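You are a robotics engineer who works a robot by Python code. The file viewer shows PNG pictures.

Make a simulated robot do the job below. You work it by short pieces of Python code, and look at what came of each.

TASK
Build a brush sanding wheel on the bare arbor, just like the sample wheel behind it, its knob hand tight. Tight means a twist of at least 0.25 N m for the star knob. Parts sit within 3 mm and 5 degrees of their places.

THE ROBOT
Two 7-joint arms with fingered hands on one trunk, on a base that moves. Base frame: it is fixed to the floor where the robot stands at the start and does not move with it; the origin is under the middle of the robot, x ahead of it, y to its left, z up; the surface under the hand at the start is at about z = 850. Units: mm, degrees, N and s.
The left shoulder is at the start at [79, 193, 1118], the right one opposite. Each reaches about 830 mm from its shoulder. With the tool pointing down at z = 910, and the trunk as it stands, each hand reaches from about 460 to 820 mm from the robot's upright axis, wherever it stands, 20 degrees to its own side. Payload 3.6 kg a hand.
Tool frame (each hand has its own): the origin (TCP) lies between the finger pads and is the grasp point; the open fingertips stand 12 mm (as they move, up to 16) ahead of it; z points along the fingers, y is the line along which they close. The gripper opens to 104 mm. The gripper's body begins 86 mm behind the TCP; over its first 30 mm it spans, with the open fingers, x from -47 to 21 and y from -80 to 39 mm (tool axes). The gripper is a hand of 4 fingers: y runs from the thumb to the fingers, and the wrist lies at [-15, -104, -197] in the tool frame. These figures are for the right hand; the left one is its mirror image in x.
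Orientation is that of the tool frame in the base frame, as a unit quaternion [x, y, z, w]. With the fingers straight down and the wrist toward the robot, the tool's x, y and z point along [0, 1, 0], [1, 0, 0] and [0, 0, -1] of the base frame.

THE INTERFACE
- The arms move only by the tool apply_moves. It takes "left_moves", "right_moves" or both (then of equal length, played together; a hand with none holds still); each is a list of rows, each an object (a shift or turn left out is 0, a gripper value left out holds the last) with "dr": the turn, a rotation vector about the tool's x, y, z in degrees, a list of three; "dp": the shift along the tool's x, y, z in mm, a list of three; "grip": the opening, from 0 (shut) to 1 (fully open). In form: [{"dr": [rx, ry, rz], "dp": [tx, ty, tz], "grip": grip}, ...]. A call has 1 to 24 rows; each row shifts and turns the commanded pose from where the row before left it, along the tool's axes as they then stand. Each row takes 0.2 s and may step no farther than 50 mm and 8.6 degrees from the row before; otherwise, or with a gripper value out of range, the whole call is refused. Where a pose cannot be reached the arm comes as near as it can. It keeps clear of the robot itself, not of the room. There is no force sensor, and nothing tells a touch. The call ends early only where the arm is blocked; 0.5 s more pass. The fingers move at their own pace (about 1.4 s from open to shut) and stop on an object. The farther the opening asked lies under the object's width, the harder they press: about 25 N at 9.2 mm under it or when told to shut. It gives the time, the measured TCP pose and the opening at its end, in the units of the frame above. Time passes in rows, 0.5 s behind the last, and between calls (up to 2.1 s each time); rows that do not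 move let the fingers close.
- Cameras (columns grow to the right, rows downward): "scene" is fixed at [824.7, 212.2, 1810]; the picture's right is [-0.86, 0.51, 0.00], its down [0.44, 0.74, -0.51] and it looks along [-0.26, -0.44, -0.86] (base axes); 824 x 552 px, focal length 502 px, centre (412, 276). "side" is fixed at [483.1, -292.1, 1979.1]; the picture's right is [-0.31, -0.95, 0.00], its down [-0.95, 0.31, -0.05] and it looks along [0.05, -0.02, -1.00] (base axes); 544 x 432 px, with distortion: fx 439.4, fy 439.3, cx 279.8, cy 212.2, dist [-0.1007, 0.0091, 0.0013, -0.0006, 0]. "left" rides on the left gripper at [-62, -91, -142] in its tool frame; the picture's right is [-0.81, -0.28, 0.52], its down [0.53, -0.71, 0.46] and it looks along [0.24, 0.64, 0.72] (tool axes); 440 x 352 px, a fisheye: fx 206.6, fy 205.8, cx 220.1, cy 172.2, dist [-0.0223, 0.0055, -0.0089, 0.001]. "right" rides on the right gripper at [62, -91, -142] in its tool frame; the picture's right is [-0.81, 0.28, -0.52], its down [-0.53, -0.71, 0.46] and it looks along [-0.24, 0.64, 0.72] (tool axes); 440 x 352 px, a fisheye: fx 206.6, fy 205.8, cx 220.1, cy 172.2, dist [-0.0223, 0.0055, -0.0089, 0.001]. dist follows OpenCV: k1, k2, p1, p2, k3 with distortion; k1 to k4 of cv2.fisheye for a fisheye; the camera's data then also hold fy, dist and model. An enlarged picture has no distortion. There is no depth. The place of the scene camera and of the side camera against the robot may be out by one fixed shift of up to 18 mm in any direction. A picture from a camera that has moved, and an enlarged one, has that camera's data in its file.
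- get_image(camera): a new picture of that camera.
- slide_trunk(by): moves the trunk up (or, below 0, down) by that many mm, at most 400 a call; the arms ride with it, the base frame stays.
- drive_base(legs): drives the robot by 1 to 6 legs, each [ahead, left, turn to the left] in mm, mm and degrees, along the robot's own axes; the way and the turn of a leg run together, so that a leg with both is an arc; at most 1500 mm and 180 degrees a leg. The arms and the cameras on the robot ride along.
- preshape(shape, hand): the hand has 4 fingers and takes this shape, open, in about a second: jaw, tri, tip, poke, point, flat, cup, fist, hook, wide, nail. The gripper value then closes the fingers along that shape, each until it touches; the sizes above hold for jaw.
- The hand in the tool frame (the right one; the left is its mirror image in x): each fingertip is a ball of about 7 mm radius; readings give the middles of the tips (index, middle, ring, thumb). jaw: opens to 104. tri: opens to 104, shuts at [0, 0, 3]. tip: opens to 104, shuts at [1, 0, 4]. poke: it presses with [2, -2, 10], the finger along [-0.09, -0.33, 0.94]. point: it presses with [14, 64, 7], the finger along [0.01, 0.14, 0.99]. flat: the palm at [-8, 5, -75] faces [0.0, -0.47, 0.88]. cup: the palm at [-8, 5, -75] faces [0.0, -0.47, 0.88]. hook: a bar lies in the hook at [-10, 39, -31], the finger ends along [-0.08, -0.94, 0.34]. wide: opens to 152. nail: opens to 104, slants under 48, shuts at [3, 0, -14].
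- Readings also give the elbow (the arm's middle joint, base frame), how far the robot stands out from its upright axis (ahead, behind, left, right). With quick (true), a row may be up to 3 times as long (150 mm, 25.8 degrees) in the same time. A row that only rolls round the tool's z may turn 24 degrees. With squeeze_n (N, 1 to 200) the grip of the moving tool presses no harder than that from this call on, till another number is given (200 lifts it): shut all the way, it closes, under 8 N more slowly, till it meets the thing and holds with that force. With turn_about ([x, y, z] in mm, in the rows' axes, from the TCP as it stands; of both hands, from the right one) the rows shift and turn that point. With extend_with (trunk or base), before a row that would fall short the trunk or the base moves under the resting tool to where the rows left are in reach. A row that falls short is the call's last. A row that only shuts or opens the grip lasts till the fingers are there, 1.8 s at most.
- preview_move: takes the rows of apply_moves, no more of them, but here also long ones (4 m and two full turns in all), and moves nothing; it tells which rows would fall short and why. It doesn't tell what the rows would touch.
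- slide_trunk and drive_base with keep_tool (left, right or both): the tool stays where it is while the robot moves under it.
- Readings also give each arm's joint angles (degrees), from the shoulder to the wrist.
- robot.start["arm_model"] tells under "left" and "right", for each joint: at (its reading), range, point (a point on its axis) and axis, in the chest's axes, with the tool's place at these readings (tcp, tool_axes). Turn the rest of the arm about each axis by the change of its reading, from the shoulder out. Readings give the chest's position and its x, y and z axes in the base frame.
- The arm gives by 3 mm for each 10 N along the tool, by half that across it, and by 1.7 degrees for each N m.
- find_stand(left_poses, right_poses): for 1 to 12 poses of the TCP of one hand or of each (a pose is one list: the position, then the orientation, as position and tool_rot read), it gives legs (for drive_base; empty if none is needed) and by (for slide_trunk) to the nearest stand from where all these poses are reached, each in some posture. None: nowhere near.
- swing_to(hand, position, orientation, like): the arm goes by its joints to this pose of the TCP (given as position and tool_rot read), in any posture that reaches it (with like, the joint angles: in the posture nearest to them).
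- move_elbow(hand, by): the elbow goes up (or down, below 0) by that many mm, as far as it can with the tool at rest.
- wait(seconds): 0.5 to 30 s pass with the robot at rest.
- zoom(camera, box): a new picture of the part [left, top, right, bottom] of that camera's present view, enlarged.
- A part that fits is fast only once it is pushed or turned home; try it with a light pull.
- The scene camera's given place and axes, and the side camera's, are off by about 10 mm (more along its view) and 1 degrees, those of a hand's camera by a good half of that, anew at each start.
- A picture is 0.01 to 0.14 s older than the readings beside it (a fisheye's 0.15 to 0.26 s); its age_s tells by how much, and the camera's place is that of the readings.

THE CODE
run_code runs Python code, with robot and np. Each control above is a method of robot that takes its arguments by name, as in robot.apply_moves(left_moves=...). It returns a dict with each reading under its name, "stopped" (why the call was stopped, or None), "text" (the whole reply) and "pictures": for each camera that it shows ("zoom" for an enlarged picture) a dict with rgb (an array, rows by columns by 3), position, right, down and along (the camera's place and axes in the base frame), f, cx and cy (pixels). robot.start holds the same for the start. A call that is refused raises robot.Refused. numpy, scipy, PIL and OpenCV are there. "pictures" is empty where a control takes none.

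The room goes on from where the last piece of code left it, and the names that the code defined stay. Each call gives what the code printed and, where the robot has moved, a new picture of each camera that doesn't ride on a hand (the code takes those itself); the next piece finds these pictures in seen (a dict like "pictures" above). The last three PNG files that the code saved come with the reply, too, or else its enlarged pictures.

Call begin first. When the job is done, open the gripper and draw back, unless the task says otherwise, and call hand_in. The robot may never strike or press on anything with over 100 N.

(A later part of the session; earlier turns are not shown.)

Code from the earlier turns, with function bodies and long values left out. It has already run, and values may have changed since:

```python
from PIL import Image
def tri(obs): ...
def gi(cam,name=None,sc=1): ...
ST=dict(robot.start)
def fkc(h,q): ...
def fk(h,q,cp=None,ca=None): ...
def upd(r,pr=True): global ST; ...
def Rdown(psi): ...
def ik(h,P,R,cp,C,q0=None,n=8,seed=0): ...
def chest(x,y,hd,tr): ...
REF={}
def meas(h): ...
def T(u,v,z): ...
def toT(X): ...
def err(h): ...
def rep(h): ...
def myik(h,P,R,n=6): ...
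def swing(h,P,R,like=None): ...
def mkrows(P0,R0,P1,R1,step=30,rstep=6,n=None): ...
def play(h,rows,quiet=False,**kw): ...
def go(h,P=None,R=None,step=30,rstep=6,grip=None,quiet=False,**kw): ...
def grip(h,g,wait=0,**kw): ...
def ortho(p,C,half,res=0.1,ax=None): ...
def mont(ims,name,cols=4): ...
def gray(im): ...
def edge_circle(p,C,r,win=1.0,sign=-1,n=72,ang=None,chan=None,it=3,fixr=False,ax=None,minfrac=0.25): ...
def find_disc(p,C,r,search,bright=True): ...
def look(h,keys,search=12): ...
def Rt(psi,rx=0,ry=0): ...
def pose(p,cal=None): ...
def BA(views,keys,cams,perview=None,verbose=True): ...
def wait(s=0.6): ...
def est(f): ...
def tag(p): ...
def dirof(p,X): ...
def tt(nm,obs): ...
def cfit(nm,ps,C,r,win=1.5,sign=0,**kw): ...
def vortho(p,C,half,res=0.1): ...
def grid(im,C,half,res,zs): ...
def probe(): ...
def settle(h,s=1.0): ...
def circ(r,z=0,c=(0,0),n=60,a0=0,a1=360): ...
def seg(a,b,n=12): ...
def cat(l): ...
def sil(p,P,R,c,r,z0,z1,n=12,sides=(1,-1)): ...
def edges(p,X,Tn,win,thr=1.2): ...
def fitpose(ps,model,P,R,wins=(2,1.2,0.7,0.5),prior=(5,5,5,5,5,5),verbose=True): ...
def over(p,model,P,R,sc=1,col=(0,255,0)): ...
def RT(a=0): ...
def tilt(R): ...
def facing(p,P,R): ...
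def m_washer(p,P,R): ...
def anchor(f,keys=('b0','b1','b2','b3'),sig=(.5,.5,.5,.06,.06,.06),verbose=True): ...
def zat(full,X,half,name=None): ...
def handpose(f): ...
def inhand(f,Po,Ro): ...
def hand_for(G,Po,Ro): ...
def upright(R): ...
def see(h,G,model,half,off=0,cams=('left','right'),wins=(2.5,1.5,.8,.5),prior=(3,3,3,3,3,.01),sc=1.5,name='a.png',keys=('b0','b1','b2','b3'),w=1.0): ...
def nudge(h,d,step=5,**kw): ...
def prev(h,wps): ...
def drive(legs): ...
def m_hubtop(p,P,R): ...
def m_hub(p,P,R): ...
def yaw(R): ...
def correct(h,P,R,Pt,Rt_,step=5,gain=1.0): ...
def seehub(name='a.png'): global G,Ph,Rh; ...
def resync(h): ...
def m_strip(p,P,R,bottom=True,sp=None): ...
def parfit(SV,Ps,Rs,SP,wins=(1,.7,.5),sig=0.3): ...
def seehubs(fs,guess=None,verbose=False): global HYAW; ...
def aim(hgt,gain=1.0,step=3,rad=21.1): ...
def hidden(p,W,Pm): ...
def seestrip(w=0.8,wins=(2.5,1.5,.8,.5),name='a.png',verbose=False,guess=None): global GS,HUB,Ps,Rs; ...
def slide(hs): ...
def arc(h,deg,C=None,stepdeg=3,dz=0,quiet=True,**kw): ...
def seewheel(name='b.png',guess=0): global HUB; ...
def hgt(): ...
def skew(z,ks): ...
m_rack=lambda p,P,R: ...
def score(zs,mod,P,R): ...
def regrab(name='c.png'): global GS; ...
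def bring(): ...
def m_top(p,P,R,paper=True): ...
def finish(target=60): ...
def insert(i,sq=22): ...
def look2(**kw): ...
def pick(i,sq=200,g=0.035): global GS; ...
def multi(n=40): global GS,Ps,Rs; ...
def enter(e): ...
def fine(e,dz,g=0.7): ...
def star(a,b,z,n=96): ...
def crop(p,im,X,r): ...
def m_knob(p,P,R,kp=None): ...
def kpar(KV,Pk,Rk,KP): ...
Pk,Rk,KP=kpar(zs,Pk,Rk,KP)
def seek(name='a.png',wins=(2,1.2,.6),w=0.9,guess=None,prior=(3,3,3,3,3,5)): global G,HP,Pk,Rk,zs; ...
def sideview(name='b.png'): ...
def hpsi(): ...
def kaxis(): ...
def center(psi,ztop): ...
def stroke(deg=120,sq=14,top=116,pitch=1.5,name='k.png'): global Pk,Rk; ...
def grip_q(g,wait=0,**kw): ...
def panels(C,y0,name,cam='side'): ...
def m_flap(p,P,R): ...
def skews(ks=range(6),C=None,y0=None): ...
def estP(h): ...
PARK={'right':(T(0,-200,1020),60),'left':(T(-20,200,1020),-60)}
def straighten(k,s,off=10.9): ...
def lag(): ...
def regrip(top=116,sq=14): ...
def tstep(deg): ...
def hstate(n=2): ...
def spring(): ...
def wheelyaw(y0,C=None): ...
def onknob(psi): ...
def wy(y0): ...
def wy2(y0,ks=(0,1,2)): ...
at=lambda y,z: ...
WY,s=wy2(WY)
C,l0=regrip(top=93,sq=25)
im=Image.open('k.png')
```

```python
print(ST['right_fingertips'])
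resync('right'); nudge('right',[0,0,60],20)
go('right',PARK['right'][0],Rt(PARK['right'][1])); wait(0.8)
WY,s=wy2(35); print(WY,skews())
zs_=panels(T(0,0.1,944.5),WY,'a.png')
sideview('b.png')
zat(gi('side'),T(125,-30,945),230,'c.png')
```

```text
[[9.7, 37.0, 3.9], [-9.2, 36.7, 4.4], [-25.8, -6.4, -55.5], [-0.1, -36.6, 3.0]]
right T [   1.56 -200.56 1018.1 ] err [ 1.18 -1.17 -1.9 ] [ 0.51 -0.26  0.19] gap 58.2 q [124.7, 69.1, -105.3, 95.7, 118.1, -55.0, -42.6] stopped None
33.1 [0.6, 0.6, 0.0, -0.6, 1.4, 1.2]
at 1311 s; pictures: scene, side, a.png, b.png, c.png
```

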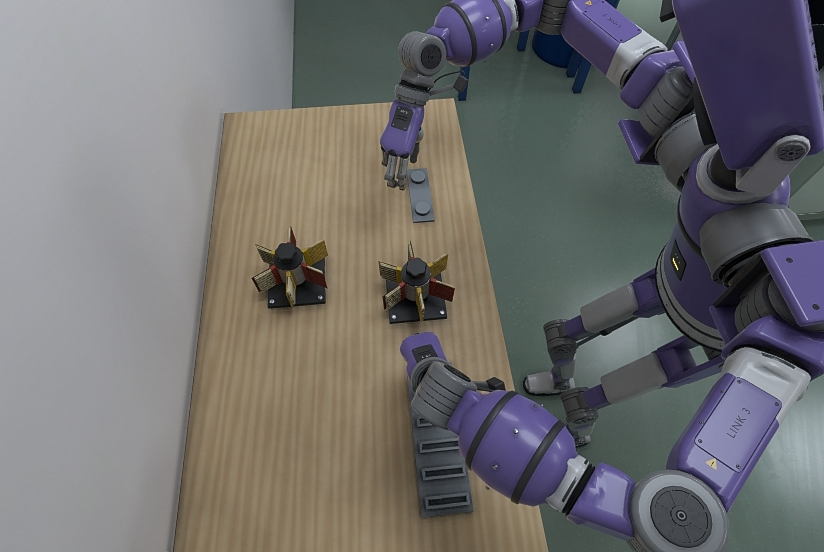

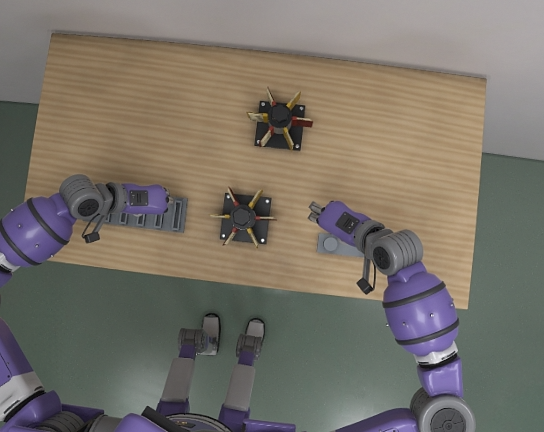

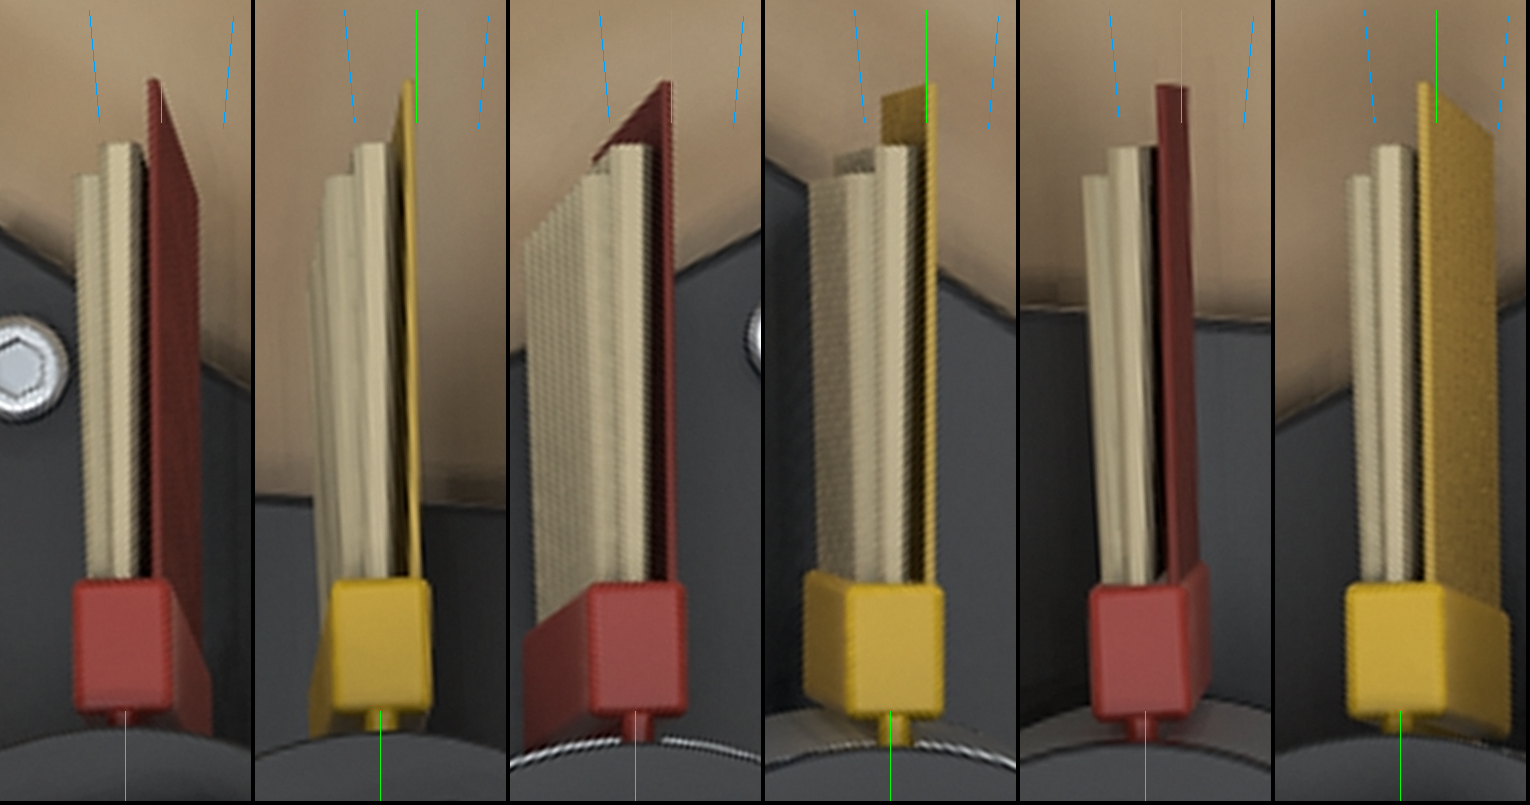

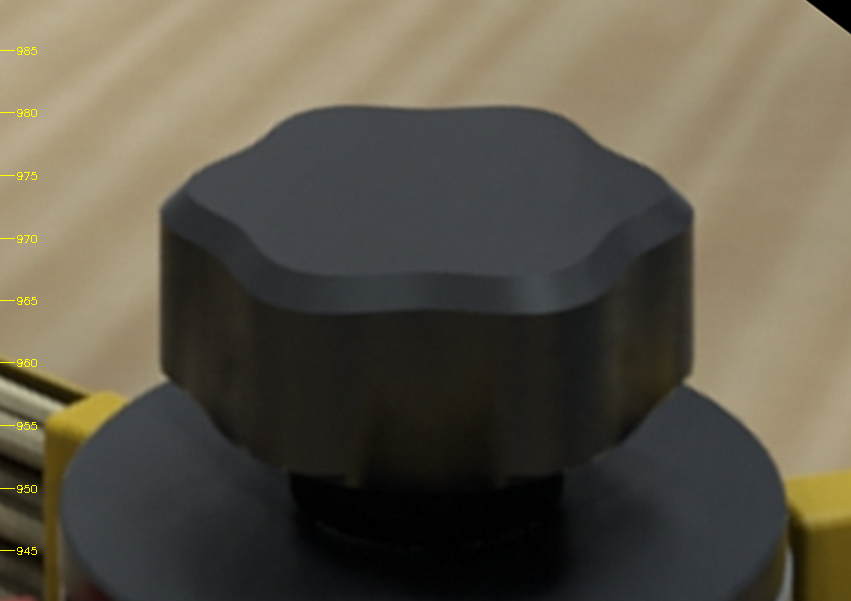

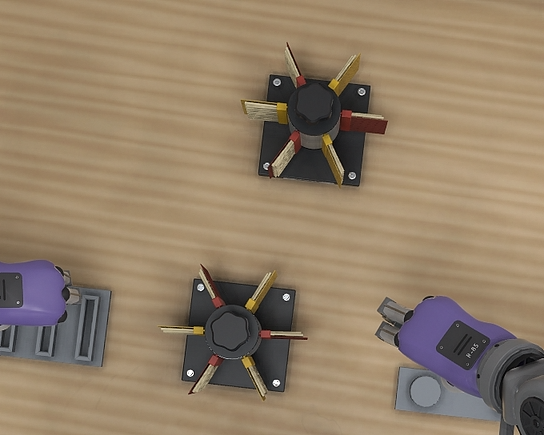

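```python
onknob(75)
C,l0=regrip(top=50,sq=25)
sc=seek(name='k.png',guess=(Pk,Rk),prior=(1,1,2,1,1,6),wins=(3,2,1,.5)); ys=yaw(Rk); tot=0
for i in range(5):
    y0=yaw(Rk); d=10 if i==0 else 5; arc('right',-d,C=C,stepdeg=2.5,dz=0); tot+=d
    sc=seek(name='k.png',guess=(Pk,RT(y0-2)),prior=(1,1,2,1,1,6),wins=(3,2,1,.5))
    print(f'  psi {hpsi():.1f} knob {ys-yaw(Rk):.1f} of {tot} lag {lag().round(2)} gap {ST["right_finger_gap"]} {ST["stopped"]}')
    if tot-(ys-yaw(Rk))>18 or lag()[2]-l0[2]>1.45: break
im=Image.open('k.png'); im.resize((im.width*2//3,im.height*2//3)).save('c.png')
spring()
```

```text
t1314.8 knob top [ -0.01   0.11 974.22] bottom [ 0.05 -0.04] tilt [-0.13  0.34] yaw -104.9 | G [-1.19  0.48 46.01] gap 58.2 h-c [-1.34 -0.23  0.23] [ 0.17 -0.17 -0.1 ] sc [0.88, 0.86, 0.62]
t1318.0 knob top [ -0.08   0.28 974.31] bottom [0.03 0.04] tilt [-0.26  0.57] yaw -104.3 | G [ 1.82 -0.37 -4.06] gap 58.2 h-c [ 0.44 -0.04  1.38] [ 0.14 -0.18 -0.06] sc [0.73, 0.64, 0.41]
open lag [ 0.34 -0.51  0.13] psi 45.7
closed lag [ 0.31 -0.35  0.22] gap 29.1
t1324.0 knob top [ -0.36   0.06 974.07] bottom [-0.39 -0.02] tilt [0.06 0.18] yaw -105.0 | G [ 1.14 -0.71 -5.6 ] gap 29.2 h-c [-0.38 -0.5   0.7 ] [ 0.34 -0.4   0.18] sc [0.69, 0.76, 0.62]
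t1326.1 knob top [ -0.08   0.19 974.23] bottom [-0.06  0.06] tilt [-0.03  0.3 ] yaw -105.6 | G [-0.52 -1.47 -5.29] gap 26.4 h-c [-0.6   1.18  1.17] [ 0.31 -0.58  0.54] sc [0.74, 0.71, 0.63]
  psi 35.7 knob 0.6 of 10 lag [ 0.3  -0.54  0.48] gap 26.4 None
t1327.7 knob top [ -0.32   0.26 974.02] bottom [-0.25  0.22] tilt [-0.16  0.1 ] yaw -105.9 | G [-2.04 -0.88 -4.56] gap 26.5 h-c [-2.13  2.16  1.71] [ 0.6  -0.3   1.15] sc [0.72, 0.64, 0.62]
  psi 30.7 knob 0.9 of 15 lag [ 0.66 -0.29  1.09] gap 26.5 None
t1329.2 knob top [ -0.19   0.2  973.9 ] bottom [-0.06  0.14] tilt [-0.32  0.16] yaw -105.8 | G [-2.11 -1.1  -3.58] gap 26.4 h-c [-1.68  2.26  2.56] [ 0.3  -0.3   1.17] sc [0.78, 0.33, 0.67]
  psi 25.7 knob 0.8 of 20 lag [ 0.33 -0.32  1.14] gap 26.4 None
loaded [ -0.15   2.61 970.34   0.3   -0.3    1.17] [ 0.33 -0.32  1.14]
free   [  0.97   0.28 968.86   0.32  -0.18   0.23] [ 0.33 -0.16  0.16]
joints [ 0.   0.1 -0.1  0.   0.2  0.7 -0.9]
tips loaded [[ 10.1  18.8   4.5]
 [ -9.9  22.1   3.8]
 [-25.6  -4.3 -64.9]
 [ -0.4 -25.2   2.9]]
t1331.7 knob top [ -0.08   0.05 973.97] bottom [-0.11 -0.08] tilt [0.08 0.32] yaw -105.7 | G [ 0.29 -1.03 -5.11] gap 57.7 h-c [-0.56 -0.08  1.08] [ 0.32 -0.18  0.23] sc [0.89, 0.83, 0.86]
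at 1332 s; pictures: scene, side, c.png
```

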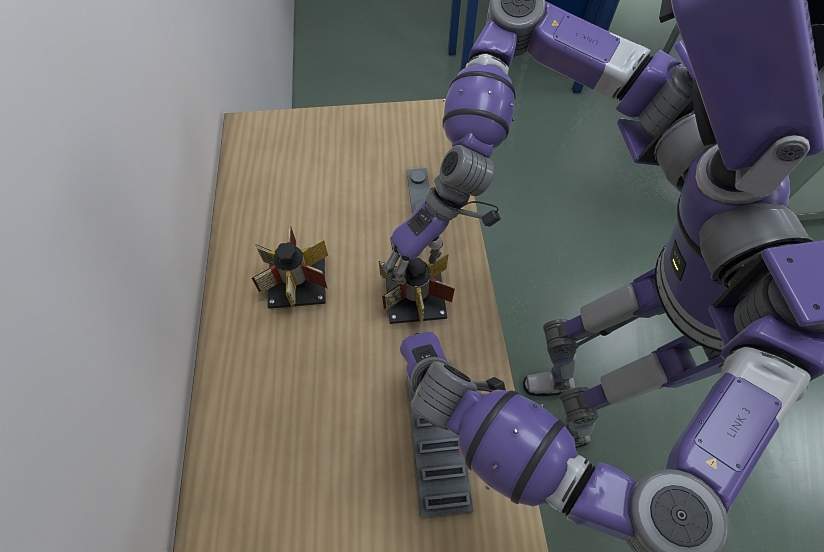

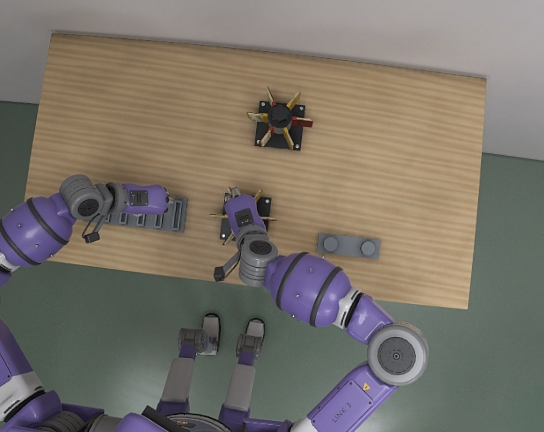

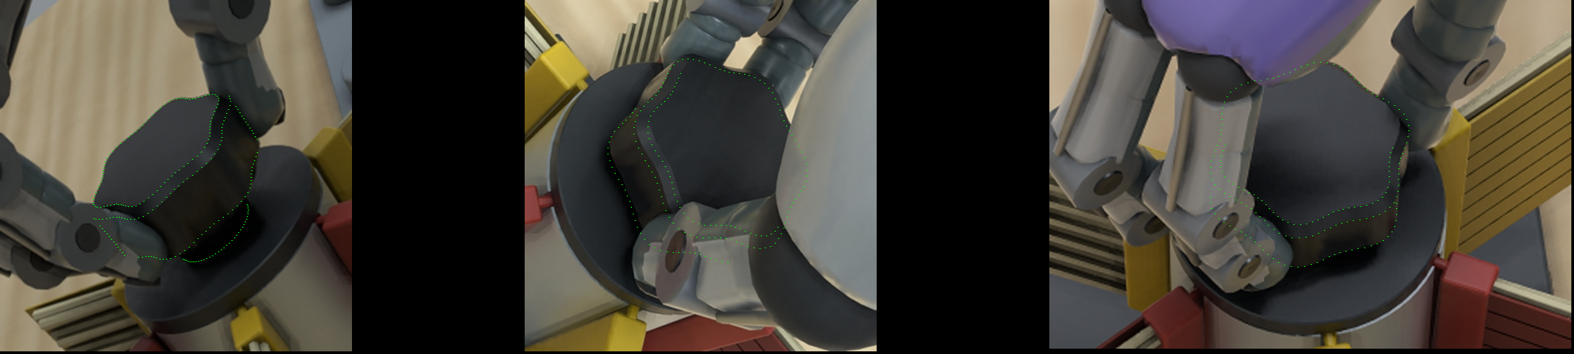

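```python
resync('right'); nudge('right',[0,0,70],20)
go('right',T(-40,-240,1060),Rt(60))
resync('left'); nudge('left',[0,0,60],20); go('left',T(-40,240,1060),Rt(-60))
upd(robot.preshape(shape='jaw',hand='left'),False); upd(robot.preshape(shape='jaw',hand='right'),False)
wait(3)
print(ST['left_finger_gap'],ST['right_finger_gap'])
WY,s=wy2(33); print('wheel',WY,skews())
f=gi('scene')
za=zat(f,T(0,0,925),105); zb=zat(f,T(250,-60,925),105)
mont([zb['rgb'],za['rgb']],'a.png',2); im=Image.open('a.png'); im.resize((im.width*9//10,im.height*9//10)).save('a.png')
f=gi('side'); za=zat(f,T(0,0,935),100); zb=zat(f,T(250,-60,935),100)
mont([zb['rgb'],za['rgb']],'b.png',2)
print(type(REF), list(REF.keys()) if hasattr(REF,'keys') else len(REF))
```

```text
right T [ -39.15 -240.31 1058.1 ] err [ 0.64 -0.64 -1.9 ] [ 0.1  -0.31  0.03] gap 57.7 q [131.8, 78.0, -106.9, 100.1, 119.2, -62.4, -44.2] stopped None
left T [ -39.99  242.29 1059.5 ] err [ 0.96  2.08 -0.5 ] [ 0.13 -0.22 -0.03] gap 0.2 q [119.6, 64.6, -92.3, 113.3, 102.4, -56.3, -14.1] stopped None
96.4 98.3
wheel 32.6 [0.6, 0.6, 0.2, -0.6, 1.4, 1.0]
<class 'dict'> ['sc_arb', 'sc_sam', 'sc_hub', 'sc_w', 'sc_y', 'sc_r', 'sd_sam', 'sd_hub', 'sd_w', 'sd_arb', 'sd_y', 'sd_r', 'scene', 'side']
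at 1353 s; pictures: scene, side, a.png, b.png
```

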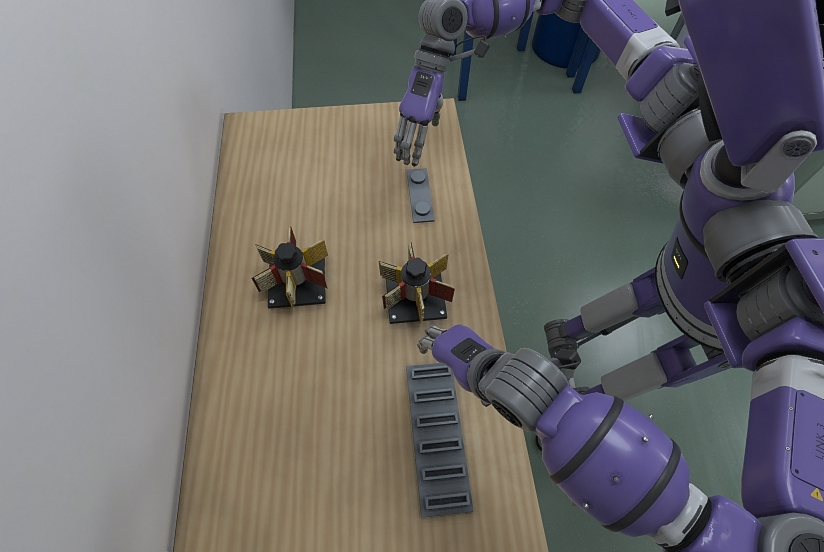

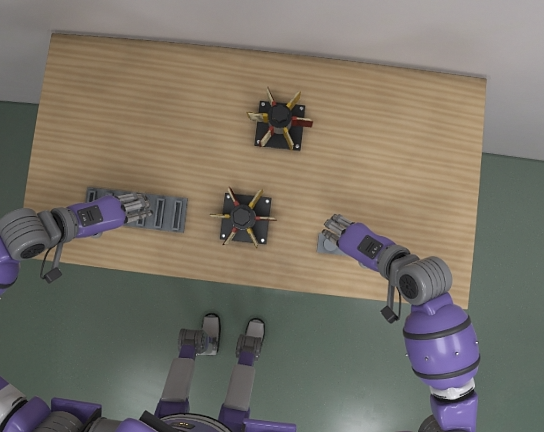

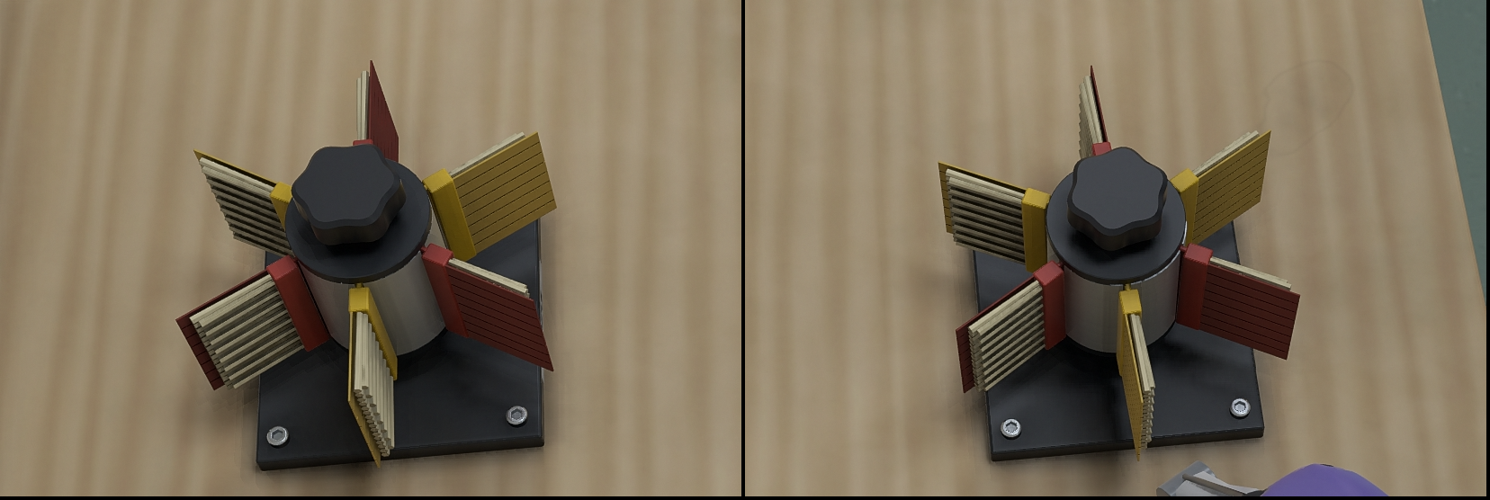

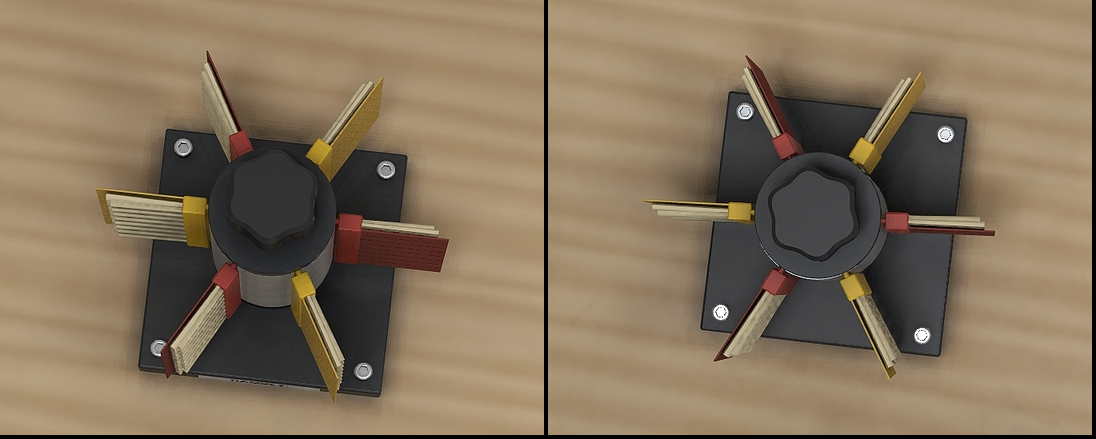

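```python
wait(5)
f1=gi('scene'); f2=gi('side')
zs_=[zat(f1,T(0,0,962),36),zat(f2,T(0,0,962),36)]
P_,R_=fitpose(zs_,m_knob,Pk,Rk,wins=(2,1,.5),prior=(1,1,2,1,1,6),verbose=False); print('knob',toT(P_).round(2),round(yaw(R_),1))
r0=REF['scene']; r0=r0['rgb'] if isinstance(r0,dict) else r0
mont([r0[90:540,160:560],f1['rgb'][90:540,160:560]],'a.png',2)
im=Image.open('a.png'); im.resize((im.width*3//2,im.height*3//2)).save('a.png')
```

```text
knob [ -0.03   0.12 974.08] -105.6
at 1362 s; pictures: scene, side, a.png
```

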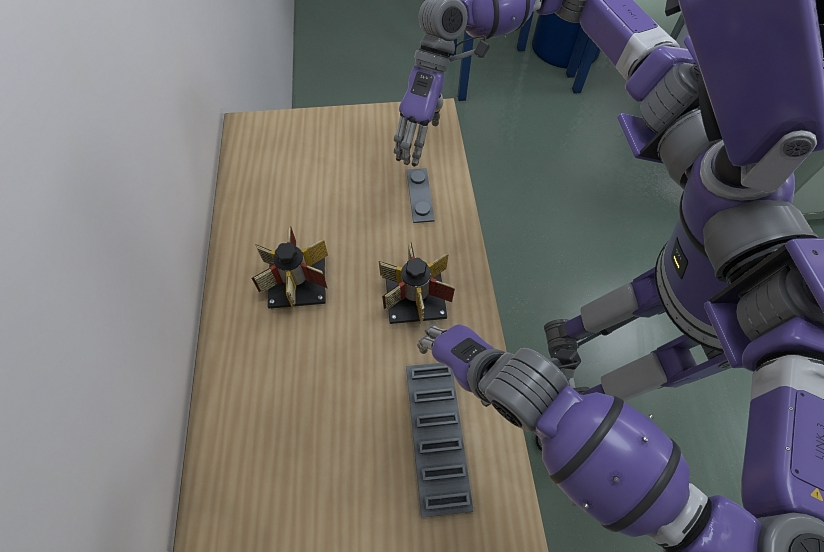

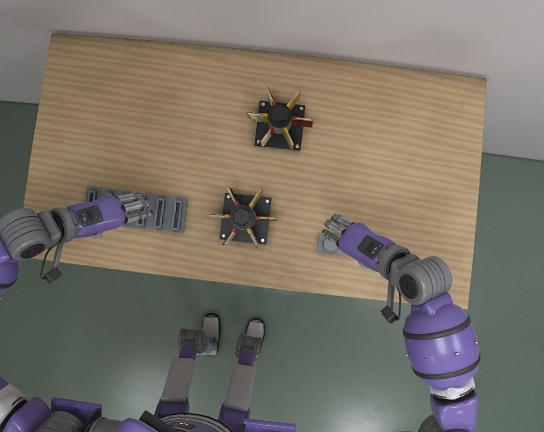

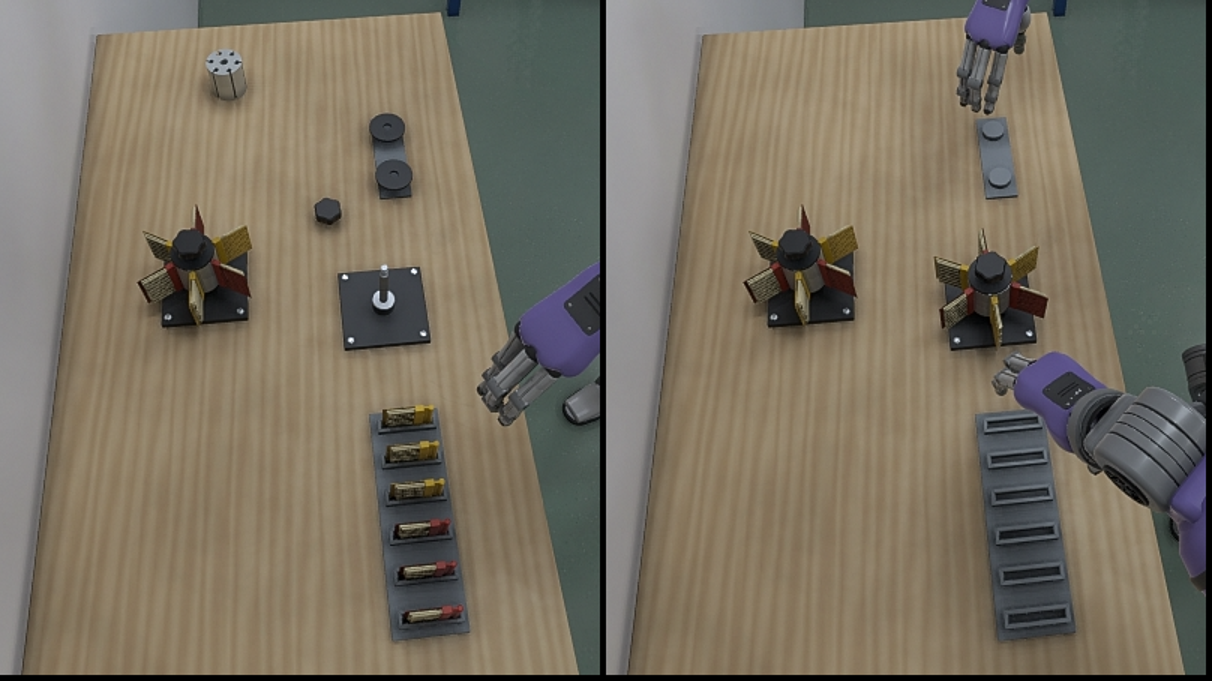

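Request:
hand_in()

```text
Handed in.
```

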